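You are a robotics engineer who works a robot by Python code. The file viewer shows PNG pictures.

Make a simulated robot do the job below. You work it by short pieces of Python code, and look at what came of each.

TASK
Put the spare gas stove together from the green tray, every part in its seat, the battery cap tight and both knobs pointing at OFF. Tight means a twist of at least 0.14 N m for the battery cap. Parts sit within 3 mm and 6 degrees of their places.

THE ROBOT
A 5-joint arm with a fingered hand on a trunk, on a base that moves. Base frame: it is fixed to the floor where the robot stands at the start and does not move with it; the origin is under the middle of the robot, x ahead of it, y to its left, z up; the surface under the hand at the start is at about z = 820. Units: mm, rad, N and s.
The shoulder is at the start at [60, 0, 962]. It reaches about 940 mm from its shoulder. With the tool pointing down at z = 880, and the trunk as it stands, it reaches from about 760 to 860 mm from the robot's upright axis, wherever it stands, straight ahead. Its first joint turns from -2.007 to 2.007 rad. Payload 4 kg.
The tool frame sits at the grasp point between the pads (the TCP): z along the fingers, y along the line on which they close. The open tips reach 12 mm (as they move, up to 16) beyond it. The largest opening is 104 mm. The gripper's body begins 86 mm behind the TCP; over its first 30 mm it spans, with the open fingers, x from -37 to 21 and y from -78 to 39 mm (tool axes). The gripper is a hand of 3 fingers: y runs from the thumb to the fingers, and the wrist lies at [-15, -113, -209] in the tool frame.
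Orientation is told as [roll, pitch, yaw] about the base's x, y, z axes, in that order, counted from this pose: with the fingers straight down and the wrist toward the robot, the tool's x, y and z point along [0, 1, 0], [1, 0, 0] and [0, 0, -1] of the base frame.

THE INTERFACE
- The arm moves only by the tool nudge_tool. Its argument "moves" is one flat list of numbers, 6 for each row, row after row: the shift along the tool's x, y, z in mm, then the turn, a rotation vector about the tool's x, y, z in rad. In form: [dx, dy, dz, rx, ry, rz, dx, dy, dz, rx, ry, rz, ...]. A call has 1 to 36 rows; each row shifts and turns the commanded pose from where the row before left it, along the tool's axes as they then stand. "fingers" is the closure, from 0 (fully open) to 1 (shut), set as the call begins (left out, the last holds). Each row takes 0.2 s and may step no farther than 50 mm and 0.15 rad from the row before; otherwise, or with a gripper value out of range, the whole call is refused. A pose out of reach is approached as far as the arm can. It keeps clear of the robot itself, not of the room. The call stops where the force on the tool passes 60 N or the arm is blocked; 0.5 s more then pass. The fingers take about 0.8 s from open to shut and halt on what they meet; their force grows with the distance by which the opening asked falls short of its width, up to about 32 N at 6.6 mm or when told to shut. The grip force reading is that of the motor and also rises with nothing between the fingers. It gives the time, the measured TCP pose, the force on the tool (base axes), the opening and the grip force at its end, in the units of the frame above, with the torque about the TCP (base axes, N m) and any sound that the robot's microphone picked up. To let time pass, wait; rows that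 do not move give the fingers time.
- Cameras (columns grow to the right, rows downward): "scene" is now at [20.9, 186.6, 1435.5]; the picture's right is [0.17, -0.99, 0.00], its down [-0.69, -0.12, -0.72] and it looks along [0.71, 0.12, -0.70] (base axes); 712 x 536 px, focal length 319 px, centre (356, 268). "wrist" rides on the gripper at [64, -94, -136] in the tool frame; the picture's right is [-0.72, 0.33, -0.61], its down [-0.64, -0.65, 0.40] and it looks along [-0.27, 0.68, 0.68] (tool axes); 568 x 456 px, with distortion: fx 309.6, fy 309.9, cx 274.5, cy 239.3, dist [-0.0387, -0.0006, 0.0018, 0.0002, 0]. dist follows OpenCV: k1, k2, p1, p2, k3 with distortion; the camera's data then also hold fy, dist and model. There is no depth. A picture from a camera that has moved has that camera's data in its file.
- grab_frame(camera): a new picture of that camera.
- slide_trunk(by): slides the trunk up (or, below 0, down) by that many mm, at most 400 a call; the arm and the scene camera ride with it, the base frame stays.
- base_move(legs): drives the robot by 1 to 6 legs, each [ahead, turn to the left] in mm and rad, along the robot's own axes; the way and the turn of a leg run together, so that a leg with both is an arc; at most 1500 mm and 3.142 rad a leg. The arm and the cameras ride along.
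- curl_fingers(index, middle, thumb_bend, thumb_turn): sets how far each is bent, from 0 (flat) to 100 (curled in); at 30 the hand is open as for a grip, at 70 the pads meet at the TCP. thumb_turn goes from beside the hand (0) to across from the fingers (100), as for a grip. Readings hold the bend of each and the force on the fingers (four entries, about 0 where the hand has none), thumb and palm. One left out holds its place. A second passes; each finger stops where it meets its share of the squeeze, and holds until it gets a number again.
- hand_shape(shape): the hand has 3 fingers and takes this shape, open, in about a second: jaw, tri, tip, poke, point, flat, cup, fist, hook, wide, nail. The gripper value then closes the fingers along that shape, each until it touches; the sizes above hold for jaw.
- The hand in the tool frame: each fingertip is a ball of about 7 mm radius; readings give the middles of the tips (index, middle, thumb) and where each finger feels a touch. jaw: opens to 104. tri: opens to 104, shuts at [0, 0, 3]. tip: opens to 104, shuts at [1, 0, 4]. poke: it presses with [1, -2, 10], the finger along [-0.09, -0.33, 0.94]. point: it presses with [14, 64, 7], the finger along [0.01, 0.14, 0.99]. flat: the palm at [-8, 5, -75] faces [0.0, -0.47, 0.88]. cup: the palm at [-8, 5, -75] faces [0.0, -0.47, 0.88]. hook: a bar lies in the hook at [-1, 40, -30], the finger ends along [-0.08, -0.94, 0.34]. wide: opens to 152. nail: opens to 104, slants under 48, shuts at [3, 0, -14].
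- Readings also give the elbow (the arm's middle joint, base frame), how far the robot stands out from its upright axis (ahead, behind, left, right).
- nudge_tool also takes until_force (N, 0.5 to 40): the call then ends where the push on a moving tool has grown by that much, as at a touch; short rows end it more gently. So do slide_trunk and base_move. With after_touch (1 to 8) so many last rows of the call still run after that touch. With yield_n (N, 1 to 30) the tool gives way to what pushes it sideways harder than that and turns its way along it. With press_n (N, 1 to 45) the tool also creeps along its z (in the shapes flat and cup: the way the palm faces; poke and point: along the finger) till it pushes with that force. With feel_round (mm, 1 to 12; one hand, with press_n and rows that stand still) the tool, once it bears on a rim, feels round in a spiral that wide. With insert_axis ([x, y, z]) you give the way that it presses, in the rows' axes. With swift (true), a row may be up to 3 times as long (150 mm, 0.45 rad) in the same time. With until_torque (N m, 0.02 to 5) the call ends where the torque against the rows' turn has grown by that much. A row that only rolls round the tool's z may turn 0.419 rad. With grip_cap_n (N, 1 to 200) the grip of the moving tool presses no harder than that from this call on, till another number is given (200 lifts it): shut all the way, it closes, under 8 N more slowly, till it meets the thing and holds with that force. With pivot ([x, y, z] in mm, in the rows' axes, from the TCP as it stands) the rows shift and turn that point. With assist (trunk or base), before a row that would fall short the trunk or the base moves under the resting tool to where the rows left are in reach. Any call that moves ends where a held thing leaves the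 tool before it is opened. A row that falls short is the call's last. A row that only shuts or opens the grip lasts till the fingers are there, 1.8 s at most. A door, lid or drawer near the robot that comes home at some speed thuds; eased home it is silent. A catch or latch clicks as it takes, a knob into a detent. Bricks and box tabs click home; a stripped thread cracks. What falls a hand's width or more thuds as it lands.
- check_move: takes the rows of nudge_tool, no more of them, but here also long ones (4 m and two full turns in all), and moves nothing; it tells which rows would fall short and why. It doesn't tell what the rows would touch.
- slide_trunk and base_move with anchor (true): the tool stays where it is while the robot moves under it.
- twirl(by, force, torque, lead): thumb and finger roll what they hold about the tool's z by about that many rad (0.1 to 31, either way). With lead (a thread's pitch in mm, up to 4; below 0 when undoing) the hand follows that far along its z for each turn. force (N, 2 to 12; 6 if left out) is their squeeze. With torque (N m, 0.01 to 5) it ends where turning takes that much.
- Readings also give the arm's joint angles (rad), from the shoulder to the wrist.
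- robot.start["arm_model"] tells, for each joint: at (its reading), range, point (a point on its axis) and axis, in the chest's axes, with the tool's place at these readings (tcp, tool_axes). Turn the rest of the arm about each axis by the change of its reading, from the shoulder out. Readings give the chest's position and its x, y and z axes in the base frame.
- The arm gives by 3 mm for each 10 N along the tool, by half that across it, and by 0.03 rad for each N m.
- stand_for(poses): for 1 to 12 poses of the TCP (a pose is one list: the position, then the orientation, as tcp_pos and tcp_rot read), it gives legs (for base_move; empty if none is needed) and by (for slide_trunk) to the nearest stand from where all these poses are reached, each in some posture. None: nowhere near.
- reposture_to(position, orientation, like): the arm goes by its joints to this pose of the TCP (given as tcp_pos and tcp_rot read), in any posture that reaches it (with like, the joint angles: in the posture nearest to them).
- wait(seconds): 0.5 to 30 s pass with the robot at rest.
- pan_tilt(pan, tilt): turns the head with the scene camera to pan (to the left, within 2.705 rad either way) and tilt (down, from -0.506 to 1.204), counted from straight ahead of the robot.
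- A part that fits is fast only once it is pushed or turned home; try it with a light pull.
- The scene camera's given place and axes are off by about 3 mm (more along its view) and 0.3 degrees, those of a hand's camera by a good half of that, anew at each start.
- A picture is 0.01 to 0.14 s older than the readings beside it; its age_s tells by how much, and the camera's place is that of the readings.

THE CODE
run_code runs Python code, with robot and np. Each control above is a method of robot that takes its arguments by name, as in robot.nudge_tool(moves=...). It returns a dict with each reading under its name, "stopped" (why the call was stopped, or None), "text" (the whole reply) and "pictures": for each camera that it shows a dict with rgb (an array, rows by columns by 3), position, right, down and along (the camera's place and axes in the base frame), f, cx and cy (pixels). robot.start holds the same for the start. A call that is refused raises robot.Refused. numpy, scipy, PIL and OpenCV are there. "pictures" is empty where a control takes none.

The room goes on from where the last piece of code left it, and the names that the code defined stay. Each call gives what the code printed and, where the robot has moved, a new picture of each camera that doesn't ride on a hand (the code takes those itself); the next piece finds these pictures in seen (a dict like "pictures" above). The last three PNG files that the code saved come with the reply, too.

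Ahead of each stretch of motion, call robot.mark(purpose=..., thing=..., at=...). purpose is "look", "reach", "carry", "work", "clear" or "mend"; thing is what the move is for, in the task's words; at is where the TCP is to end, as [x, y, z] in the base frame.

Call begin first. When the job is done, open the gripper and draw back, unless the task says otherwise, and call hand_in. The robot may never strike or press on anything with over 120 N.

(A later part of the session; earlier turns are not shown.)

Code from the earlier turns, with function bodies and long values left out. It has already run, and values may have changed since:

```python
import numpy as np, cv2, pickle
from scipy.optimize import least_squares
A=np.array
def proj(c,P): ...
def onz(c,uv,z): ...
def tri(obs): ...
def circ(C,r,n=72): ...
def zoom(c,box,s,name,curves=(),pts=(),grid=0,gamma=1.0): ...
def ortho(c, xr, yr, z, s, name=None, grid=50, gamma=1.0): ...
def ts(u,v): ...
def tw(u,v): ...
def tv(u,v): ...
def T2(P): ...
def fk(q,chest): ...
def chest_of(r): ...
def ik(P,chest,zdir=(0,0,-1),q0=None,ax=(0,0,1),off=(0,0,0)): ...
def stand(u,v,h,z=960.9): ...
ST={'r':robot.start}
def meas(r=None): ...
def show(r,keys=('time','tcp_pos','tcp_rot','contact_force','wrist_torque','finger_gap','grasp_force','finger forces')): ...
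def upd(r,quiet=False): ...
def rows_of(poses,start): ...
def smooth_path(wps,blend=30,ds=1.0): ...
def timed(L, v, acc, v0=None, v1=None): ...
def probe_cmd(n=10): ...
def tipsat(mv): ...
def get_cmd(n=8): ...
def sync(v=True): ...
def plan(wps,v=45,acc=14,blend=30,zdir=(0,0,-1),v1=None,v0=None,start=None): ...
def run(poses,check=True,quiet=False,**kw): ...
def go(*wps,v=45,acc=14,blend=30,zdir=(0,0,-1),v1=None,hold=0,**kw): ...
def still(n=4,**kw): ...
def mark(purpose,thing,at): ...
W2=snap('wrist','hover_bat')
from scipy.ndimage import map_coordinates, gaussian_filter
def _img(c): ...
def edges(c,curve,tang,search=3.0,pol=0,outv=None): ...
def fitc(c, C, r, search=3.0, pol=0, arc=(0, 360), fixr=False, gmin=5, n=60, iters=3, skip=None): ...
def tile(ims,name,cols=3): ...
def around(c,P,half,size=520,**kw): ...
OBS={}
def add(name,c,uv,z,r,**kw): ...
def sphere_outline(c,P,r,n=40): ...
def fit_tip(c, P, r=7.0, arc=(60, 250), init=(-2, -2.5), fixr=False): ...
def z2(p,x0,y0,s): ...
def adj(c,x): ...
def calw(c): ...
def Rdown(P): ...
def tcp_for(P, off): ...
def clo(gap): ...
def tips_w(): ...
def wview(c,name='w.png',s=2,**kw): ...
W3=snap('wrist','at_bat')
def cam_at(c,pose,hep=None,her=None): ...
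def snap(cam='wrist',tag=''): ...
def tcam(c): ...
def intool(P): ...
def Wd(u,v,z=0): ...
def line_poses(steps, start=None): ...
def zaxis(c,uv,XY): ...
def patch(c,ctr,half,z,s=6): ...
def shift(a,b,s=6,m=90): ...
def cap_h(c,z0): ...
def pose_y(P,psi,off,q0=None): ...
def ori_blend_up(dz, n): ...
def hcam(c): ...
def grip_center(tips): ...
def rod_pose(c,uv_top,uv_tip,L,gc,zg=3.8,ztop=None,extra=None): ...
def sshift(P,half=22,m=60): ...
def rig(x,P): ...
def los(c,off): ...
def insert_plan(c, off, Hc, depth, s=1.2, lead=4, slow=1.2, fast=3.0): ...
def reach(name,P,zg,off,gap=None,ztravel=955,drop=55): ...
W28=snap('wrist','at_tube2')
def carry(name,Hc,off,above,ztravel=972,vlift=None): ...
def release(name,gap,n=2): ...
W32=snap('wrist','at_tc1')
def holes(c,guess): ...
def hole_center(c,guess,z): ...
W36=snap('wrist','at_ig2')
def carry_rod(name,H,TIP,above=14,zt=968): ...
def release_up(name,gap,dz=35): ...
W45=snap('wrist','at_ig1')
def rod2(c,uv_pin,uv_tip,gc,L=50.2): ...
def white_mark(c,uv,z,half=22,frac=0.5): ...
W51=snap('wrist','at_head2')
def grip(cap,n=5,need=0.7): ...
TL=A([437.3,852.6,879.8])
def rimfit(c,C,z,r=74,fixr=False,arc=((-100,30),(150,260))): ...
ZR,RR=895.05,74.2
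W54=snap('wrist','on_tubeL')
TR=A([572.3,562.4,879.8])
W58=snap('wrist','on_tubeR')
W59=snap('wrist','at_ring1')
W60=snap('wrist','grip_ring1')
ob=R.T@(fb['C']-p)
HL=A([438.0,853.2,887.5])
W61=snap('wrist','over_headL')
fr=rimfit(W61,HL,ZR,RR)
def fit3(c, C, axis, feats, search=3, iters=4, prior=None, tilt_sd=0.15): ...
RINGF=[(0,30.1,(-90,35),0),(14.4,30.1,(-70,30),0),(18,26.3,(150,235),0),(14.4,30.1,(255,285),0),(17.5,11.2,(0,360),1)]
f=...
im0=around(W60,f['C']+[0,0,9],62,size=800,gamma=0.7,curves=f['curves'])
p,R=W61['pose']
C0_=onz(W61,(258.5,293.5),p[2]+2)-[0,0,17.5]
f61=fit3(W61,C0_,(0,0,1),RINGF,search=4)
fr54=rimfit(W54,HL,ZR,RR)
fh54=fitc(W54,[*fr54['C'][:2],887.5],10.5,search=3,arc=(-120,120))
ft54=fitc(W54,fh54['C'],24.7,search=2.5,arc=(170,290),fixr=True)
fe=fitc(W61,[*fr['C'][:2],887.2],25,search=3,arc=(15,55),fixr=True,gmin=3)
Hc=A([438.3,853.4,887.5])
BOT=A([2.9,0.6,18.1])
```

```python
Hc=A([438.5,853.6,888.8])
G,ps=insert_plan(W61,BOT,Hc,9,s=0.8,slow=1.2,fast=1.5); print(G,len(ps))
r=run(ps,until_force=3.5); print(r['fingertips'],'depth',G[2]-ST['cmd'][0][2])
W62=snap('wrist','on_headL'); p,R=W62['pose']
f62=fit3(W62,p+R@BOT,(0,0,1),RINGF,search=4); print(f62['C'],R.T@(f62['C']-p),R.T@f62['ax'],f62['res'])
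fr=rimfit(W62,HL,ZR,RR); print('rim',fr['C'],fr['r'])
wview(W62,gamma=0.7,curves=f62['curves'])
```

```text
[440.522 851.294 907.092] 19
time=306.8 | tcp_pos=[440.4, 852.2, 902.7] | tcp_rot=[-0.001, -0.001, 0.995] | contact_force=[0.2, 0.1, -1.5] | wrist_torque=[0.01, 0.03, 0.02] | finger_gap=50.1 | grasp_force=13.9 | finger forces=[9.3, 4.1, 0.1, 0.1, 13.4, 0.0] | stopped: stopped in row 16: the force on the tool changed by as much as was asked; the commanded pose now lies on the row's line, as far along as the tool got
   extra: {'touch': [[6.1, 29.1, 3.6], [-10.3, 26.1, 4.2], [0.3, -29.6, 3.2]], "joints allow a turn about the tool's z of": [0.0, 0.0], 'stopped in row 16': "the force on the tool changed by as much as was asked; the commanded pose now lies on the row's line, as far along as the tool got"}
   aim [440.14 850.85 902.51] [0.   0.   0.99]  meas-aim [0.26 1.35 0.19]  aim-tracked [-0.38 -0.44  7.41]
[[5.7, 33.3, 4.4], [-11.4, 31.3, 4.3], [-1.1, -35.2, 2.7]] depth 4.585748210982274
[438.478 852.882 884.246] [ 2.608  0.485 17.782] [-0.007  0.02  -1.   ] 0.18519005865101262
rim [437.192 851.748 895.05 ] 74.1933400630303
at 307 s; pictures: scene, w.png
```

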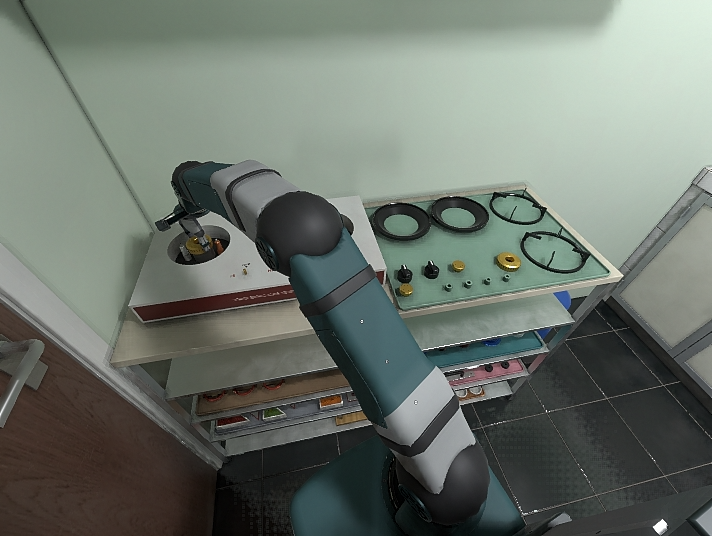

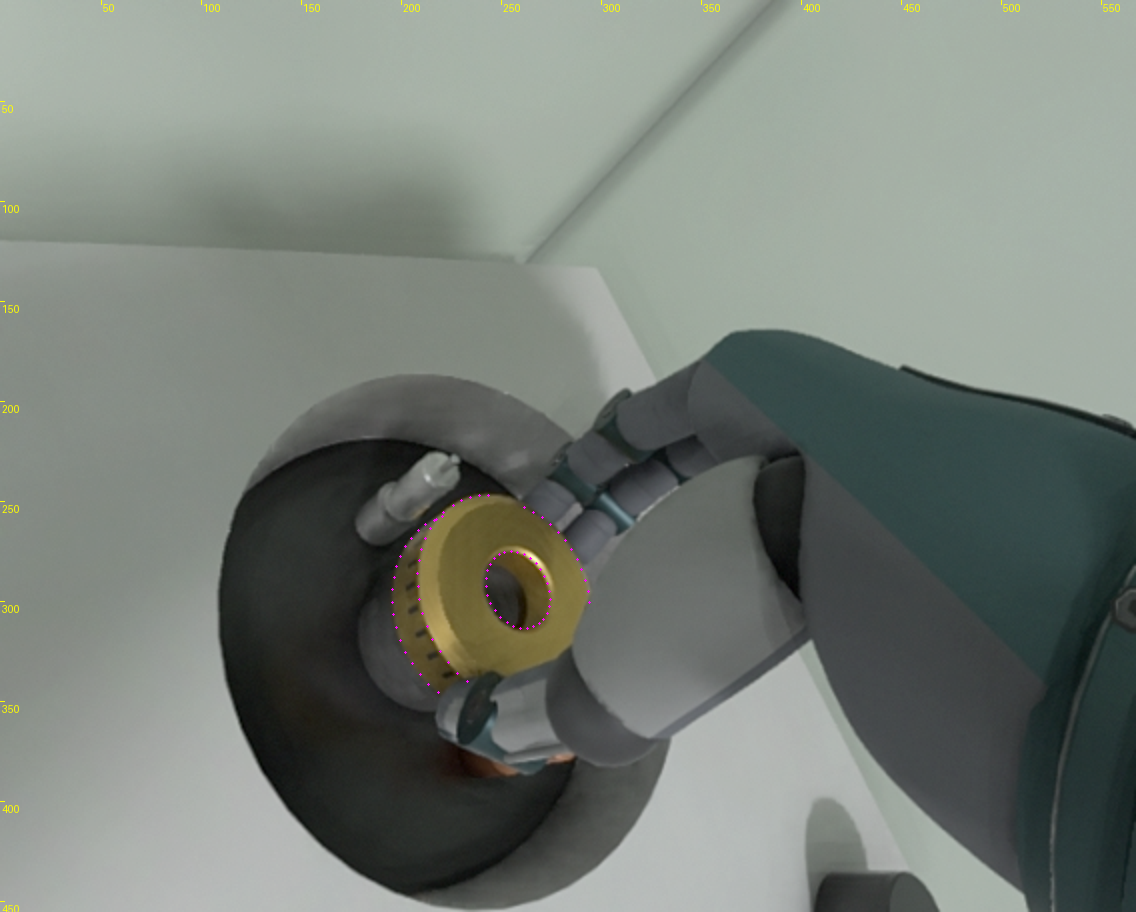

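```python
C=f62['C']
for h in (4,5,6,7):
    fl=fitc(W62,C+[0,0,h],11,search=3,arc=(125,235),fixr=True); print(h,fl['C']-C,zaxis(W62,fl['uv'],C)-C)
tile([around(W62,C+[0,0,14],30,size=800,gamma=0.6,grid=10),around(W61,f61['C']+[0,0,14],30,size=800,gamma=0.6,grid=10)],'a.png')
```

```text
4 [2.149 0.723 4.   ] [ 0.097 -0.212  6.914]
5 [1.367 0.373 5.   ] [ 0.095 -0.208  6.808]
6 [0.584 0.031 6.   ] [ 0.089 -0.195  6.704]
7 [-0.198 -0.31   7.   ] [ 0.083 -0.182  6.6  ]
at 307 s; pictures: a.png
```

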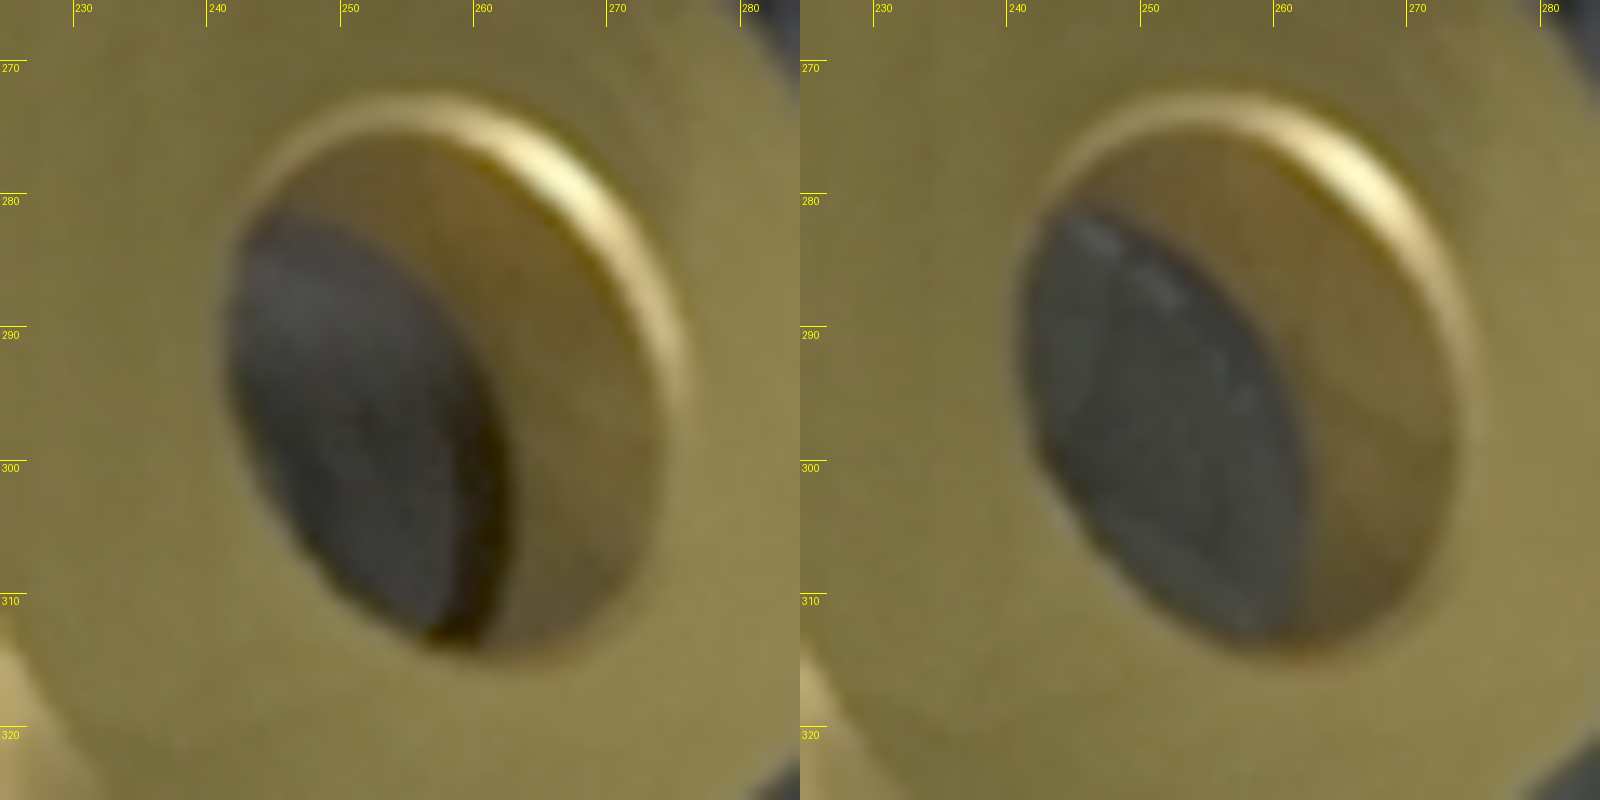

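```python
p,R=ST['cmd']; d=R@A([0.9,0,0])
r=run(line_poses([(p+d+[0,0,-0.8],1.3),(p+d+[0,0,-6],1.0)]),until_force=4.5); print(r['fingertips'],'depth',G[2]-ST['cmd'][0][2])
W63=snap('wrist','on_headL2'); p,R=W63['pose']
f63=fit3(W63,p+R@BOT,(0,0,1),RINGF,search=4); print(f63['C'],R.T@(f63['C']-p),R.T@f63['ax'],f63['res'])
fr=rimfit(W63,HL,ZR,RR); print('rim',fr['C'],fr['r'])
tile([around(W63,f63['C']+[0,0,14],30,size=700,gamma=0.6,grid=10),around(W63,f63['C']+[0,0,0],80,size=700,gamma=0.6)],'a.png')
```

```text
time=308.4 | tcp_pos=[440.6, 851.3, 899.2] | tcp_rot=[-0.002, -0.003, 0.995] | contact_force=[0.1, -0.8, 1.8] | wrist_torque=[0.06, -0.04, -0.02] | finger_gap=50.6 | grasp_force=13.9 | finger forces=[9.6, 3.9, 0.1, 0.0, 13.4, 0.0] | stopped: None
   extra: {'touch': [[5.4, 29.2, 4.4], [-9.7, 26.6, 4.4], [1.3, -30.2, 3.4]], "joints allow a turn about the tool's z of": [0.0, 0.0]}
   aim [439.45 851.32 896.19] [-0.    -0.     0.991]  meas-aim [ 1.15 -0.02  3.01]  aim-tracked [ 0.06 -0.02 -0.31]
[[5.7, 33.3, 4.4], [-11.4, 31.3, 4.3], [0.3, -35.7, 3.1]] depth 10.899476673835693
[437.331 853.502 879.606] [ 3.199  0.451 17.282] [-0.012  0.015 -1.   ] 0.16555628963288438
rim [436.742 851.908 895.05 ] 73.61810591981329
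at 308 s; pictures: scene, a.png
```

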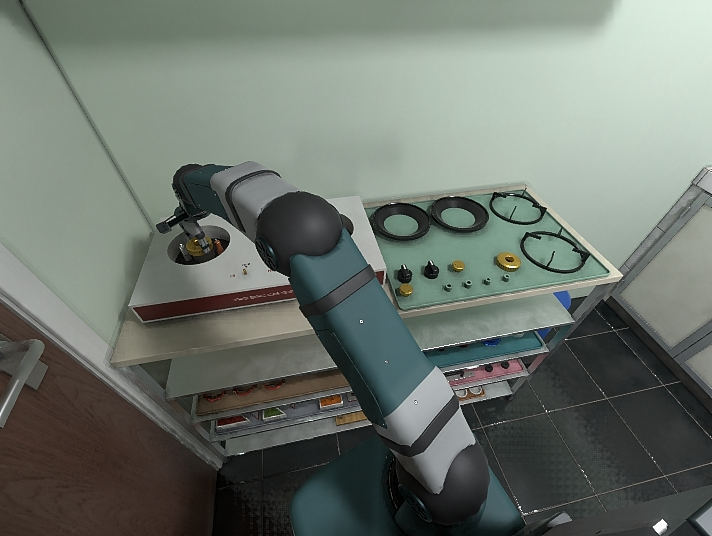

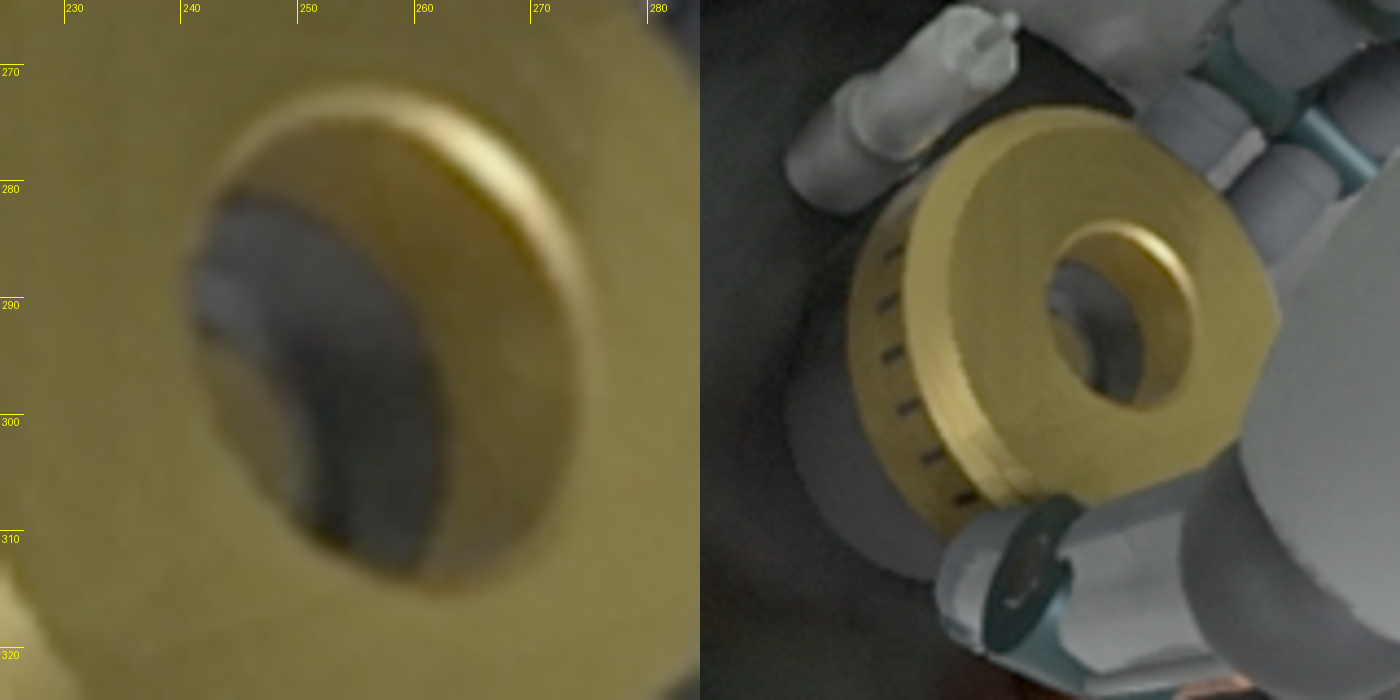

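```python
r=release('flame ring',73,n=3); print(r['finger_gap'],r['grasp_force'])
P=A([622.3,72.3,842.0])
r=reach('flame ring',P,832.5,(-1.5,0.3,3.8),ztravel=960); print(r['fingertips'])
W64=snap('wrist','at_ring2'); p,R=W64['pose']; print(W64['dread'])
fb=fitc(W64,[P[0],P[1],824],30.1,search=3.5,arc=(-90,40),fixr=True); o=R.T@(fb['C']-p); print(fb['C'],o,fb['res'])
fh=fitc(W64,[*fb['C'][:2],841.5],11.3,search=2.5,pol=1); print(fh['C'],fh['r'],fh['res'])
wview(W64,curves=[circ(fb['C'],30.1),circ(fh['C'],fh['r'],30)],gamma=0.7)
```

```text
73.4 0.1
time=314.9 | tcp_pos=[623.2, 73.9, 837.3] | tcp_rot=[-0.002, -0.004, -0.326] | contact_force=[-0.3, 0.9, 1.0] | wrist_torque=[-0.02, -0.06, -0.01] | finger_gap=73.5 | grasp_force=0.0 | finger forces=[0.0, 1.6, 0.0, 0.0, 0.1, 0.0] | stopped: None
   extra: {'touch': [None, [-7.8, 44.4, 11.6], None], "joints allow a turn about the tool's z of": [0.0, 0.0]}
[[6.0, 43.7, 4.0], [-11.4, 44.1, 4.5], [0.2, -44.2, 2.8]]
[-1.63  -0.015 -1.168]
[622.99   72.382 824.   ] [-0.535  0.916 12.769] 0.09398958616594871
[622.284  72.852 841.5  ] 11.360600082283309 0.10843398380326695
at 315 s; pictures: scene, w.png
```

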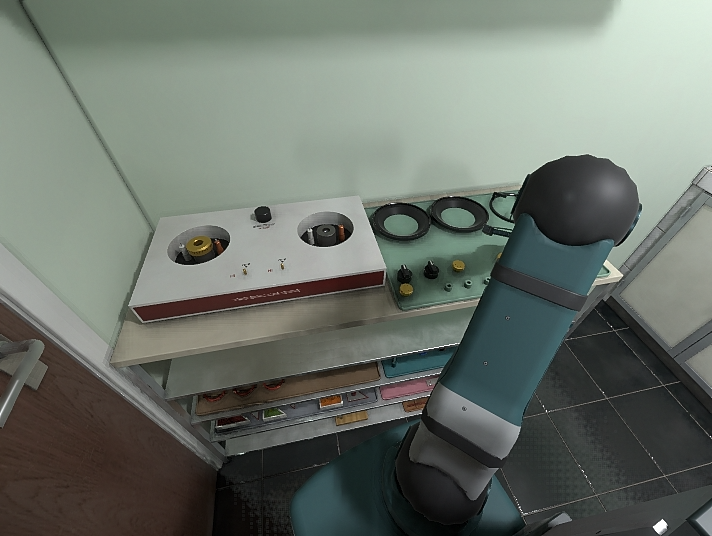

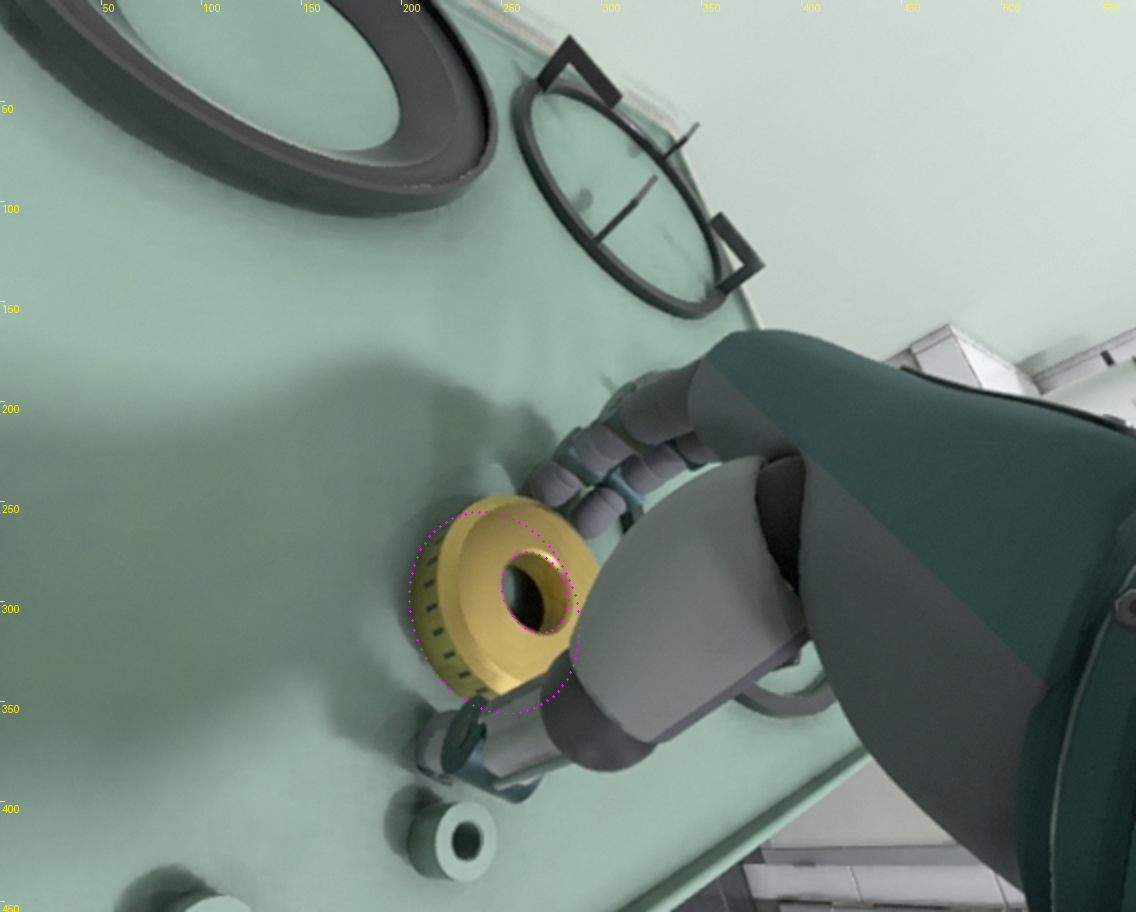

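```python
p,R=ST['cmd']; ps=line_poses([(p+[0,0,0.9],2)])
r=run(ps*5,fingers=1.0,grip_cap_n=18); print(r['fingertips'],grip_center(r['fingertips']))
W65=snap('wrist','grip_ring2'); p,R=W65['pose']
fb=fitc(W65,fb['C'],30.1,search=3,arc=(-90,30),fixr=True); ob=R.T@(fb['C']-p); print(ob)
assert r['grasp_force']>8 and r['finger_gap']>40
HR=A([572.2,562.2,888.8])
r=carry('flame ring',HR,ob,22,ztravel=955); print(r['fingertips'],grip_center(r['fingertips']))
W66=snap('wrist','over_headR'); p,R=W66['pose']; print(W66['dread'])
f66=fit3(W66,p+R@ob,(0,0,1),RINGF,search=4); print(R.T@(f66['C']-p),R.T@f66['ax'],f66['res'])
fr=rimfit(W66,HR,ZR,RR); print('rim',fr['C'],fr['r'],fr['res'])
ff=fitc(W66,[*fr['C'][:2],851],25,search=3,arc=(-85,85),fixr=True,gmin=2); print('foot',ff['C'],ff['res'])
tile([around(W66,f66['C']+[0,0,0],80,size=1000,gamma=0.7,curves=f66['curves']+[circ(ff['C'],25)],grid=20)],'a.png')
```

```text
time=316.4 | tcp_pos=[622.9, 74.1, 837.1] | tcp_rot=[-0.002, -0.004, -0.326] | contact_force=[-0.3, 0.0, -0.1] | wrist_torque=[0.03, 0.09, 0.0] | finger_gap=52.6 | grasp_force=17.9 | finger forces=[9.2, 4.9, 0.1, 0.1, 15.4, 0.0] | stopped: None
   extra: {'mean force': [-0.05, -0.04, 0.47], 'touch': [[5.7, 29.7, 3.9], [-7.8, 29.6, 4.0], [1.4, -29.0, 3.1]], "joints allow a turn about the tool's z of": [0.0, 0.0]}
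[[5.9, 33.6, 4.7], [-10.2, 33.0, 4.1], [-0.6, -34.2, 2.4]] (array([-0.911,  0.041]), np.float64(34.242758600876))
[-0.79   2.119 13.22 ]
time=320.5 | tcp_pos=[569.9, 562.9, 923.2] | tcp_rot=[0.001, -0.002, 0.527] | contact_force=[-0.6, 0.5, -0.5] | wrist_torque=[-0.02, -0.02, -0.01] | finger_gap=50.2 | grasp_force=17.6 | finger forces=[11.0, 5.9, 0.1, 0.0, 17.2, 0.0] | stopped: None
   extra: {'touch': [[6.5, 30.8, 3.6], [-9.9, 27.9, 3.8], [-0.1, -29.1, 3.2]], "joints allow a turn about the tool's z of": [0.0, 0.0]}
[[5.9, 33.6, 4.7], [-10.2, 32.3, 3.7], [-0.6, -34.2, 2.4]] (array([ 0.518, -0.096]), np.float64(34.12269762352118))
[1.657 0.019 0.183]
[-0.962  2.719 14.976] [-0.029 -0.032 -0.999] 0.23835157796629966
rim [571.957 562.356 895.05 ] 74.46937185911794 0.08075745140149071
foot [572.396 561.227 851.   ] 0.1029404532020799
at 320 s; pictures: scene, a.png
```

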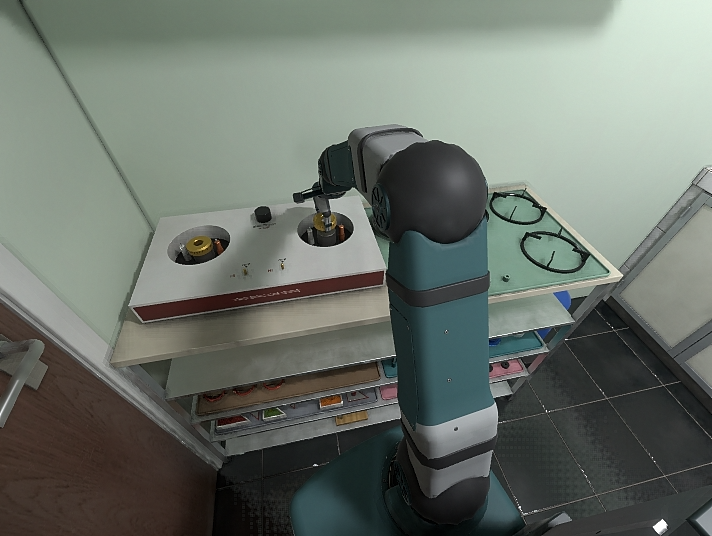

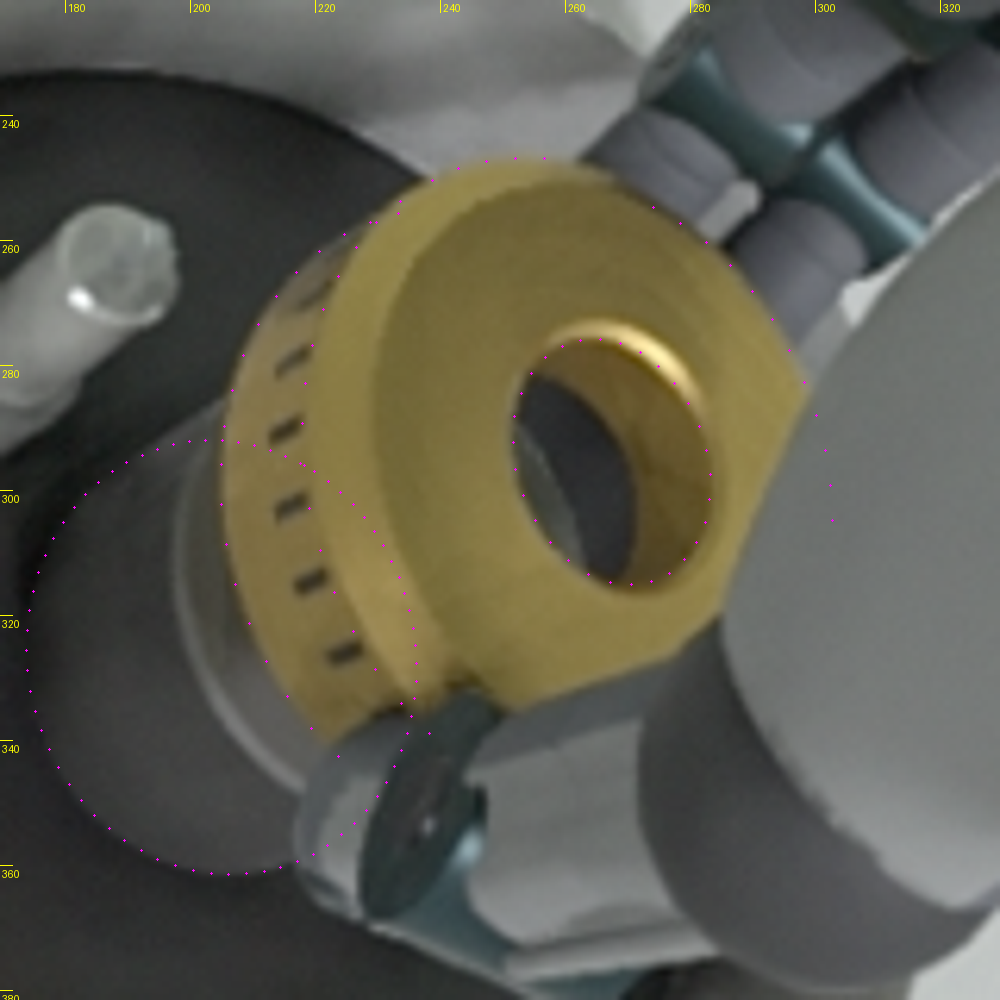

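```python
fb=fitc(W66,p+R@A([-0.7,2.2,13.9]),30.1,search=2.5,arc=(-90,30),fixr=True); BOT=R.T@(fb['C']-p); print(BOT)
Hc=A([572.15,561.5,888.8])
G,ps=insert_plan(W66,BOT,Hc,8.5,s=0.4,slow=1.2,fast=1.5); print(G,len(ps))
r=run(ps,until_force=5); print(r['fingertips'],'depth',G[2]-ST['cmd'][0][2])
W67=snap('wrist','on_headR'); p,R=W67['pose']
tile([around(W67,p+R@BOT+[0,0,14],30,size=700,gamma=0.6,grid=10),around(W67,p+R@BOT,80,size=700,gamma=0.6)],'a.png')
```

```text
[-0.879  2.021 13.9  ]
[570.292 560.665 902.774] 20
time=324.6 | tcp_pos=[570.3, 562.1, 893.7] | tcp_rot=[0.001, -0.002, 0.525] | contact_force=[-0.3, -1.0, 3.4] | wrist_torque=[0.02, -0.02, 0.0] | finger_gap=50.5 | grasp_force=18.2 | finger forces=[11.0, 7.1, 0.0, 0.1, 18.2, 0.1] | stopped: None
   extra: {'touch': [[6.5, 29.1, 3.5], [-8.6, 28.2, 3.6], [-0.3, -28.8, 3.6]], "joints allow a turn about the tool's z of": [0.0, 0.0]}
   aim [570.2  561.11 890.93] [-0.     0.     0.526]  meas-aim [0.1  0.99 2.77]  aim-tracked [-0.09  0.44 -0.34]
[[5.9, 32.9, 3.6], [-10.2, 32.3, 3.7], [-0.6, -34.2, 2.4]] depth 11.841960872839763
at 325 s; pictures: scene, a.png
```

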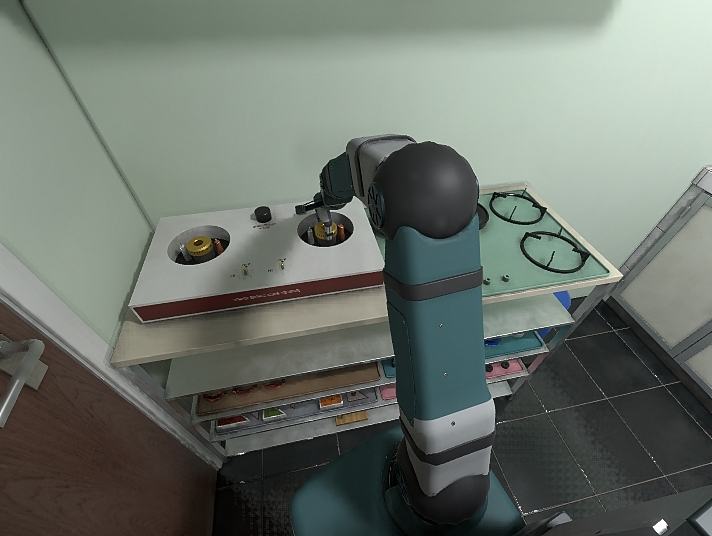

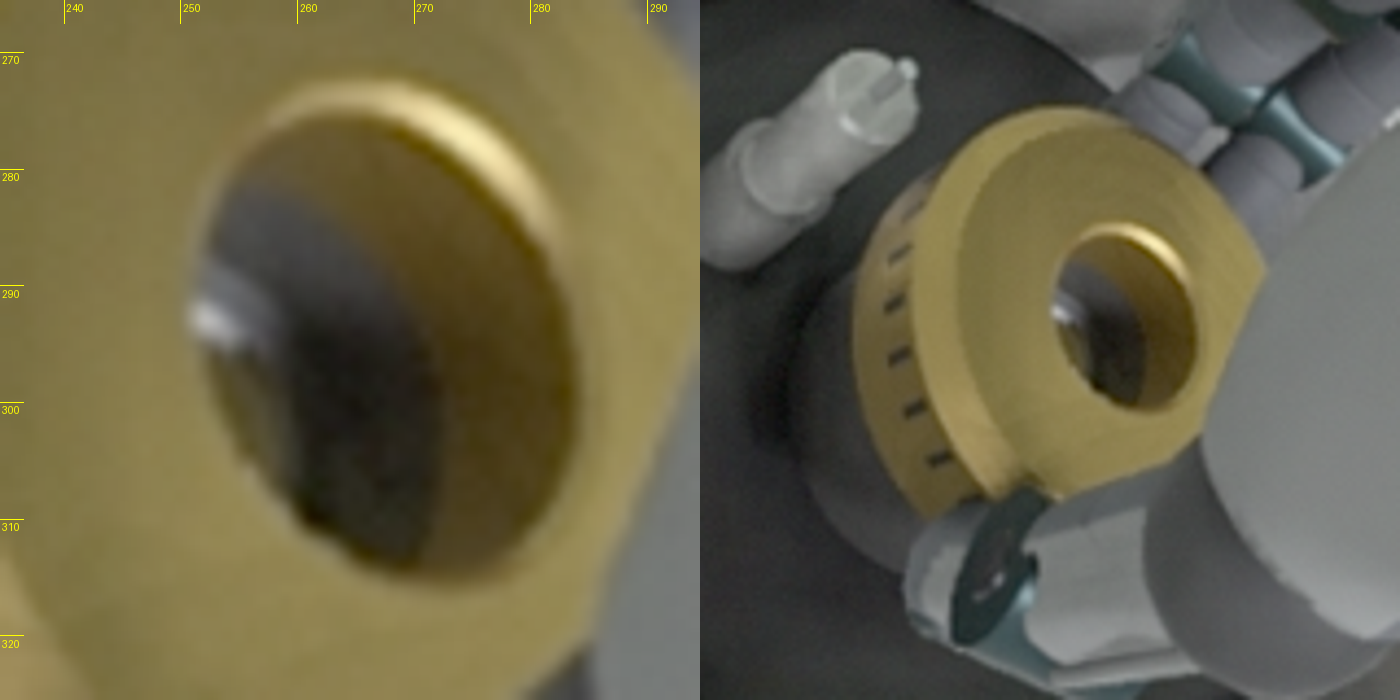

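```python
def cap_holes(c,C,z=843.0,it=2):
    # eight holes on a 9.1 mm circle; search their phase and centre
    I=_img(c).sum(2); best=None
    for dx in np.arange(-4,4.1,.5):
        for dy in np.arange(-4,4.1,.5):
            for ph in np.radians(np.arange(0,45,3)):
                t=ph+np.arange(8)*np.pi/4; u=proj(c,np.c_[C[0]+dx+9.1*np.cos(t),C[1]+dy+9.1*np.sin(t),np.full(8,z)])
                v=map_coordinates(I,[u[:,1],u[:,0]],order=1,mode='nearest').sum()
                if best is None or v<best[0]: best=(v,u)
    Q=onz(c,holes(c,best[1]),z); C2=Q.mean(0); return C2,np.linalg.norm(Q-C2,axis=1)
OBS['cap2']=[]
for c in (W2,W3,W32,W36,W28):
    C,rr=cap_holes(c,[569.4,203.4]); print(c['tag'],C,rr.mean().round(2),rr.std().round(2)); OBS['cap2'].append((c,proj(c,C)[0]))
print(tri(OBS['cap2']))
C,rr=hole_center(W45,[tw(*q) for q in [(64,478),(99,489),(114,516),(100,544),(64,558),(25,547),(10,517),(27,488)]],843.5); print('cap1',C,rr)
C2=tri(OBS['cap2'])[0]; C2=onz(W36,OBS['cap2'][3][1],C2[2])
tile([around(W36,C2-[0,0,7],34,size=800,gamma=0.6,curves=[circ([C2[0],C2[1],C2[2]-z],rr) for z,rr in ((0,14.3),(1.8,16),(9.5,16),(C2[2]-824,10))]),around(W51,C2-[0,0,7],34,size=800,gamma=0.6)],'a.png')
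```

```text
hover_bat [568.836 203.795 843.   ] 9.04 0.04
at_bat [569.127 203.728 843.   ] 9.08 0.03
at_tc1 [569.715 203.128 843.   ] 9.07 0.03
at_ig2 [570.786 202.659 843.   ] 9.13 0.05
at_tube2 [570.686 202.753 843.   ] 9.14 0.02
(array([568.608, 203.614, 845.46 ]), [array([0.71, 0.07]), array([0.83, 0.24]), array([-0.07, -1.02]), array([-0.1 , -0.07]), array([-1.62,  0.75])])
cap1 [456.609 326.47  843.5  ] [9.14 9.11 9.12 9.08 9.15 9.1  9.15 9.12]
at 325 s; pictures: a.png
```

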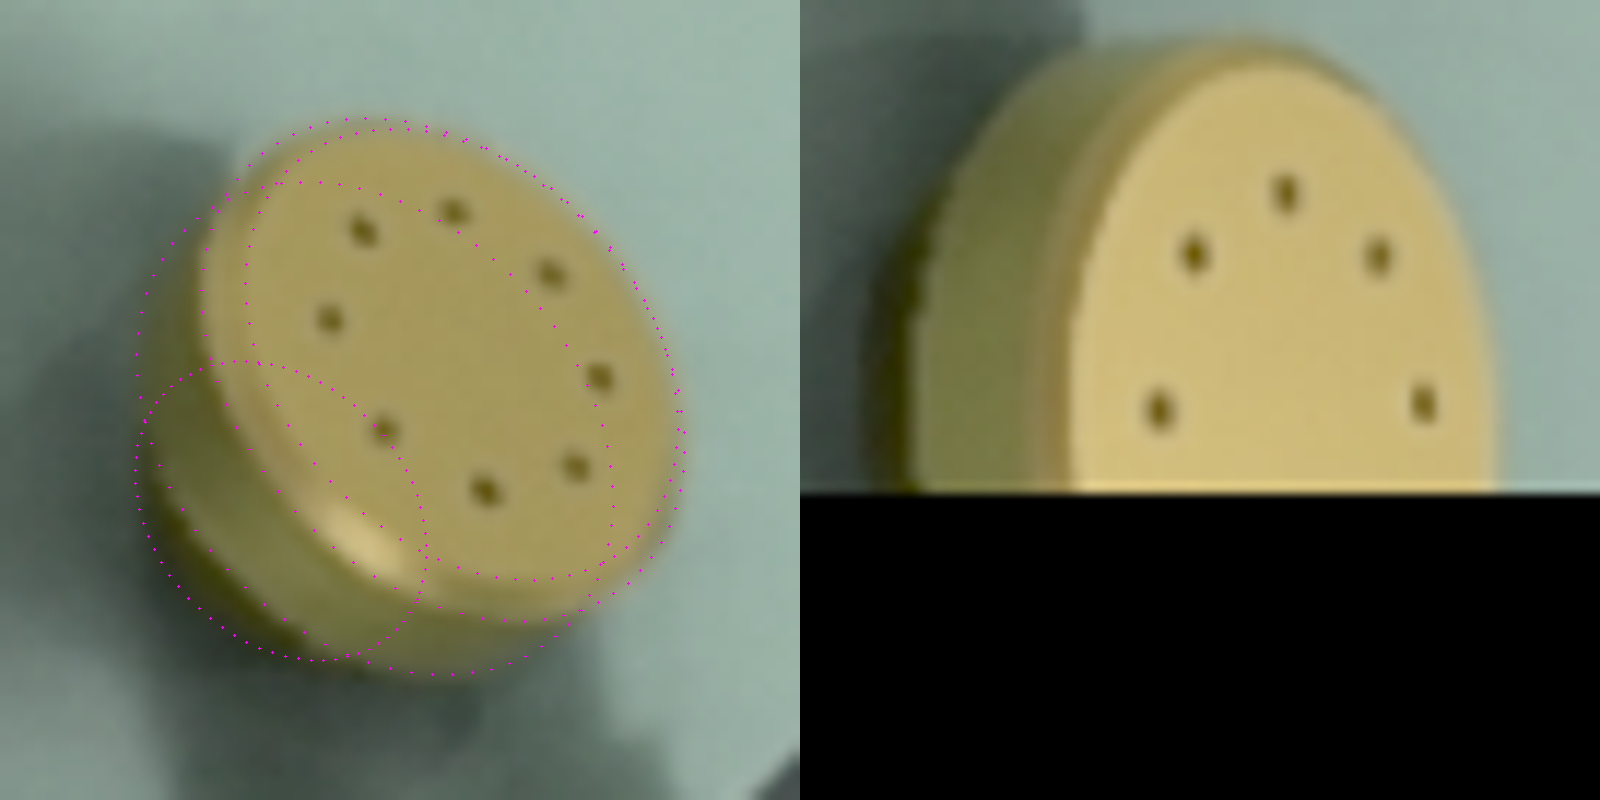

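```python
r=release_up('flame ring',70,30)
W68=snap('wrist','after_ringR')
fr=rimfit(W68,HR,ZR,RR); fh=fitc(W68,[*fr['C'][:2],898.5],11.3,search=3,pol=1,arc=(-120,120)); print(fr['C'],fr['r'],fh['C'],zaxis(W68,fh['uv'],fr['C']))
im0=around(W68,fh['C'],80,size=700,gamma=0.7,curves=[circ(fh['C'],11.3,30)])
P=A([568.9,203.5,845.0])
r=reach('centre cap',P,839.5,(-1.6,0.4,3.8),gap=46,ztravel=955); print(r['fingertips'])
W69=snap('wrist','at_cap2'); p,R=W69['pose']; print(W69['dread'])
ft=fitc(W69,P-[0,0,1.8],16,search=3,arc=(130,290),fixr=True); print(ft['C'],R.T@(ft['C']-p),ft['res'])
tile([im0,around(W69,P,60,size=700,gamma=0.7,curves=[circ(ft['C'],16)])],'a.png')
```

```text
time=327.6 | tcp_pos=[570.8, 562.3, 921.2] | tcp_rot=[0.001, -0.001, 0.527] | contact_force=[-0.3, 0.6, 0.6] | wrist_torque=[0.03, -0.02, -0.01] | finger_gap=70.8 | grasp_force=0.1 | finger forces=[0.0, 0.0, 0.1, 0.0, 0.1, 0.1] | stopped: None
   extra: {"joints allow a turn about the tool's z of": [0.0, 0.0]}
[571.708 562.034 895.05 ] 74.25314003225718 [571.395 561.22  898.5  ] [571.661 561.204 898.135]
time=330.7 | tcp_pos=[567.2, 205.6, 842.9] | tcp_rot=[0.001, 0.002, -0.116] | contact_force=[-0.4, -0.7, 0.0] | wrist_torque=[-0.02, 0.02, 0.0] | finger_gap=46.3 | grasp_force=0.1 | finger forces=[0.1, 0.0, 0.0, 0.0, 0.0, 0.1] | stopped: None
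   extra: {"joints allow a turn about the tool's z of": [0.0, 0.0]}
[[6.7, 29.6, 4.4], [-10.5, 30.2, 4.6], [-0.4, -30.7, 3.7]]
[ 0.213 -1.691  1.659]
[568.795 202.71  843.2  ] [-2.483  1.063 -0.565] 0.2340594620968204
at 331 s; pictures: scene, a.png
```

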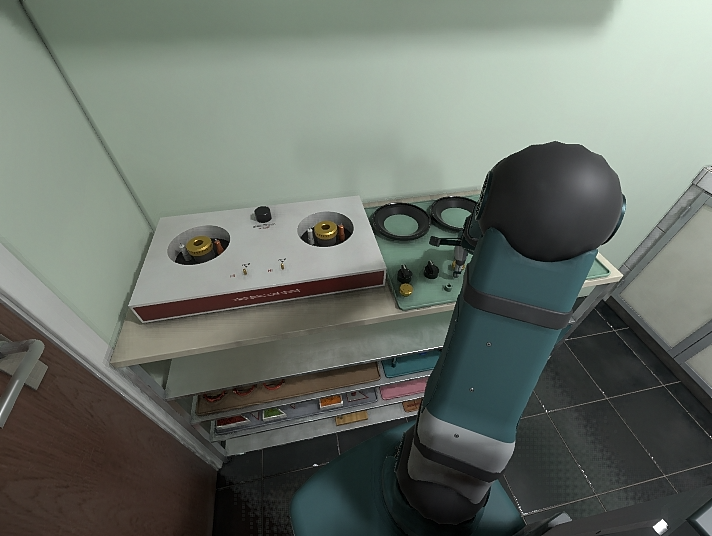

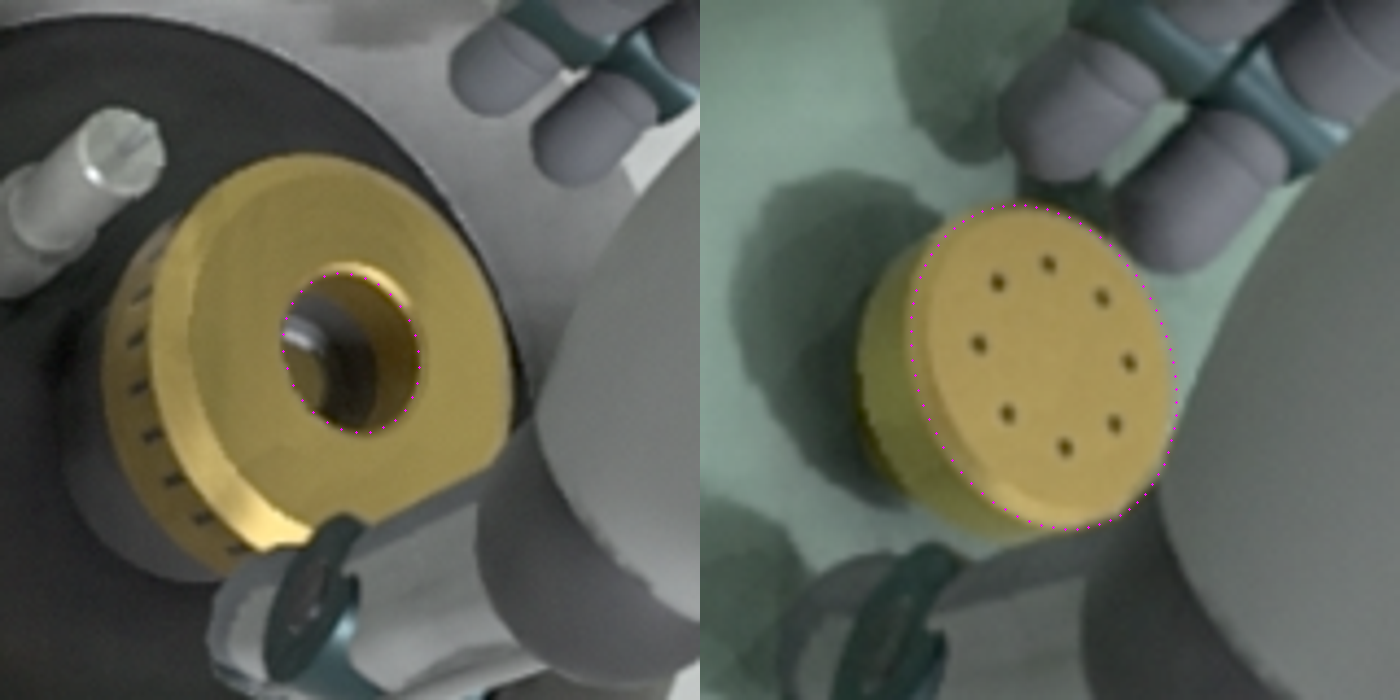

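```python
C69,rr=cap_holes(W69,ft['C'],845.0); print(R.T@(C69-p),rr.mean(),rr.std())
r=grip(12)
W70=snap('wrist','grip_cap2'); p,R=W70['pose']
ft=fitc(W70,ft['C'],16,search=3,arc=(150,290),fixr=True); ot=R.T@(ft['C']-p); print(ot,ft['res'])
im0=around(W70,P,50,size=800,gamma=0.7,curves=[circ(ft['C'],16)],grid=10)
assert r['grasp_force']>5 and r['finger_gap']>15
BOT=ot+[0,0,18.7]; RL=A([438.0,853.2,898.6])
r=carry('centre cap',RL,BOT,16,ztravel=965); print(r['fingertips'],grip_center(r['fingertips']))
W71=snap('wrist','over_ringL'); p,R=W71['pose']; print(W71['dread'])
tile([im0,around(W71,p+R@ot-[0,0,12],62,size=800,gamma=0.7,curves=[circ(p+R@ot,16),circ(RL,11.3,30)],grid=10)],'a.png')
```

```text
[-1.901  0.979 -2.365] 9.03670694654112 0.03482545379612329
time=332.4 | tcp_pos=[567.5, 207.0, 842.8] | tcp_rot=[0.001, 0.0, -0.116] | contact_force=[-0.5, -0.5, -0.4] | wrist_torque=[0.01, -0.03, 0.04] | finger_gap=24.6 | grasp_force=12.0 | finger forces=[7.7, 4.2, 0.0, 0.0, 11.6, 0.0] | stopped: None
   extra: {'mean force': [-0.03, 0.07, 0.08], 'touch': [[4.0, 13.9, 3.7], [-9.6, 13.3, 4.0], [-0.3, -15.8, 2.7]], "joints allow a turn about the tool's z of": [0.0, 0.0]}
[[5.5, 18.2, 4.3], [-12.1, 18.0, 3.6], [-0.3, -21.1, 3.0]] (array([-3.087, -0.611]), np.float64(20.67808752913901))
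[-2.064  0.634 -0.141] 0.12838703912040317
time=337.4 | tcp_pos=[436.9, 853.3, 932.1] | tcp_rot=[0.002, 0.0, 0.997] | contact_force=[0.4, 0.1, -0.3] | wrist_torque=[-0.01, -0.01, -0.01] | finger_gap=24.4 | grasp_force=11.7 | finger forces=[7.6, 4.3, 0.0, 0.0, 11.1, 0.1] | stopped: None
   extra: {'touch': [[3.9, 13.9, 4.8], [-9.3, 12.8, 3.7], [-0.5, -16.6, 3.8]], "joints allow a turn about the tool's z of": [0.0, 0.0]}
[[5.5, 18.2, 4.3], [-11.0, 17.8, 4.0], [-0.3, -21.1, 3.0]] (array([-2.296, -0.727]), np.float64(20.470110693603505))
[-1.269  0.192  1.671]
at 337 s; pictures: scene, a.png
```

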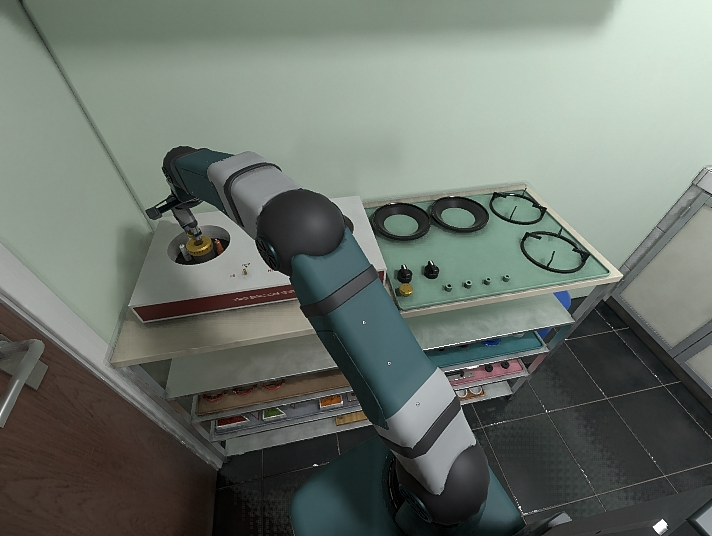

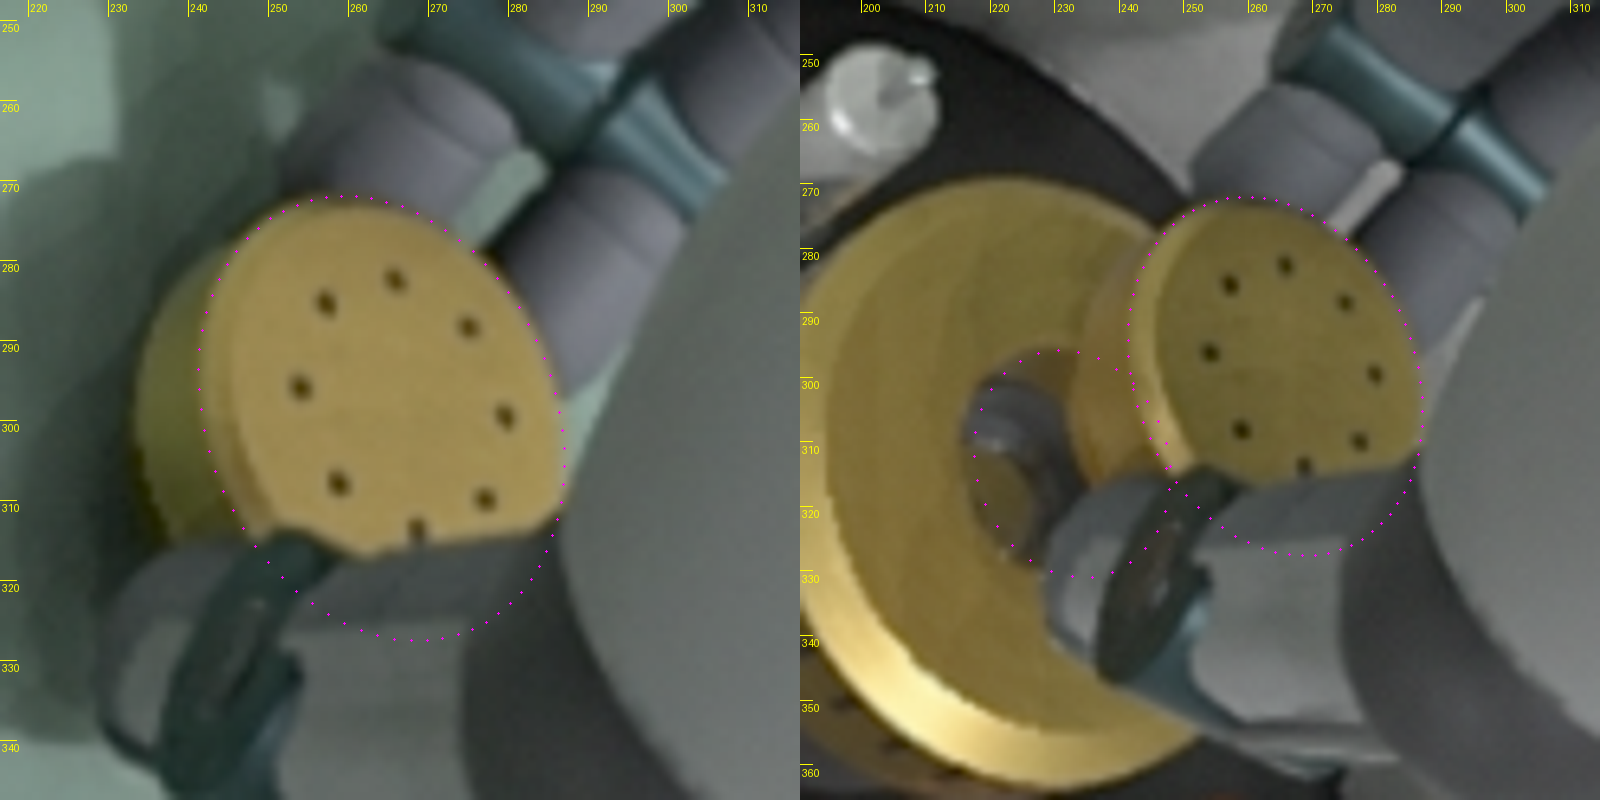

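```python
zt=(p+R@A([0,0,-2.0]))[2]
Q=onz(W71,holes(W71,[(257.3,285.7),(266,282.7),(275.2,288.5),(279.7,299.6),(277.3,310),(259.2,308.2),(254.2,296.3)]),zt)
s=least_squares(lambda x:np.linalg.norm(Q[:,:2]-x[:2],axis=1)-x[2],[Q[:,0].mean(),Q[:,1].mean(),9]); top=R.T@(A([s.x[0],s.x[1],zt])-p); print(top,s.x[2])
fr=rimfit(W71,RL,ZR,RR); print('rim',fr['C'],fr['r'])
fh=fitc(W71,[*fr['C'][:2],898.6],11.6,search=3,pol=1,arc=(-120,50)); print('hole',fh['C'],fh['r'],fh['res'])
fo=fitc(W71,[*fr['C'][:2],895.0],30.1,search=3,arc=((-130,-90),(-20,80))); print('edge',fo['C'],fo['r'],fo['res'])
fo2=fitc(W71,[*fr['C'][:2],898.6],26.3,search=2,arc=(-70,80)); print('top',fo2['C'],fo2['r'],fo2['res'])
```

```text
[-2.003  0.685 -2.   ] 8.995108505360175
rim [437.602 852.561 895.05 ] 74.57452628094069
hole [436.604 853.164 898.6  ] 11.454492655237013 0.1496330548133747
edge [437.69  853.666 895.   ] 30.342328049489744 0.0826535220595064
top [437.302 853.568 898.6  ] 26.05515835270424 0.07246144229543001
at 337 s; pictures: none, as the robot has not moved
```

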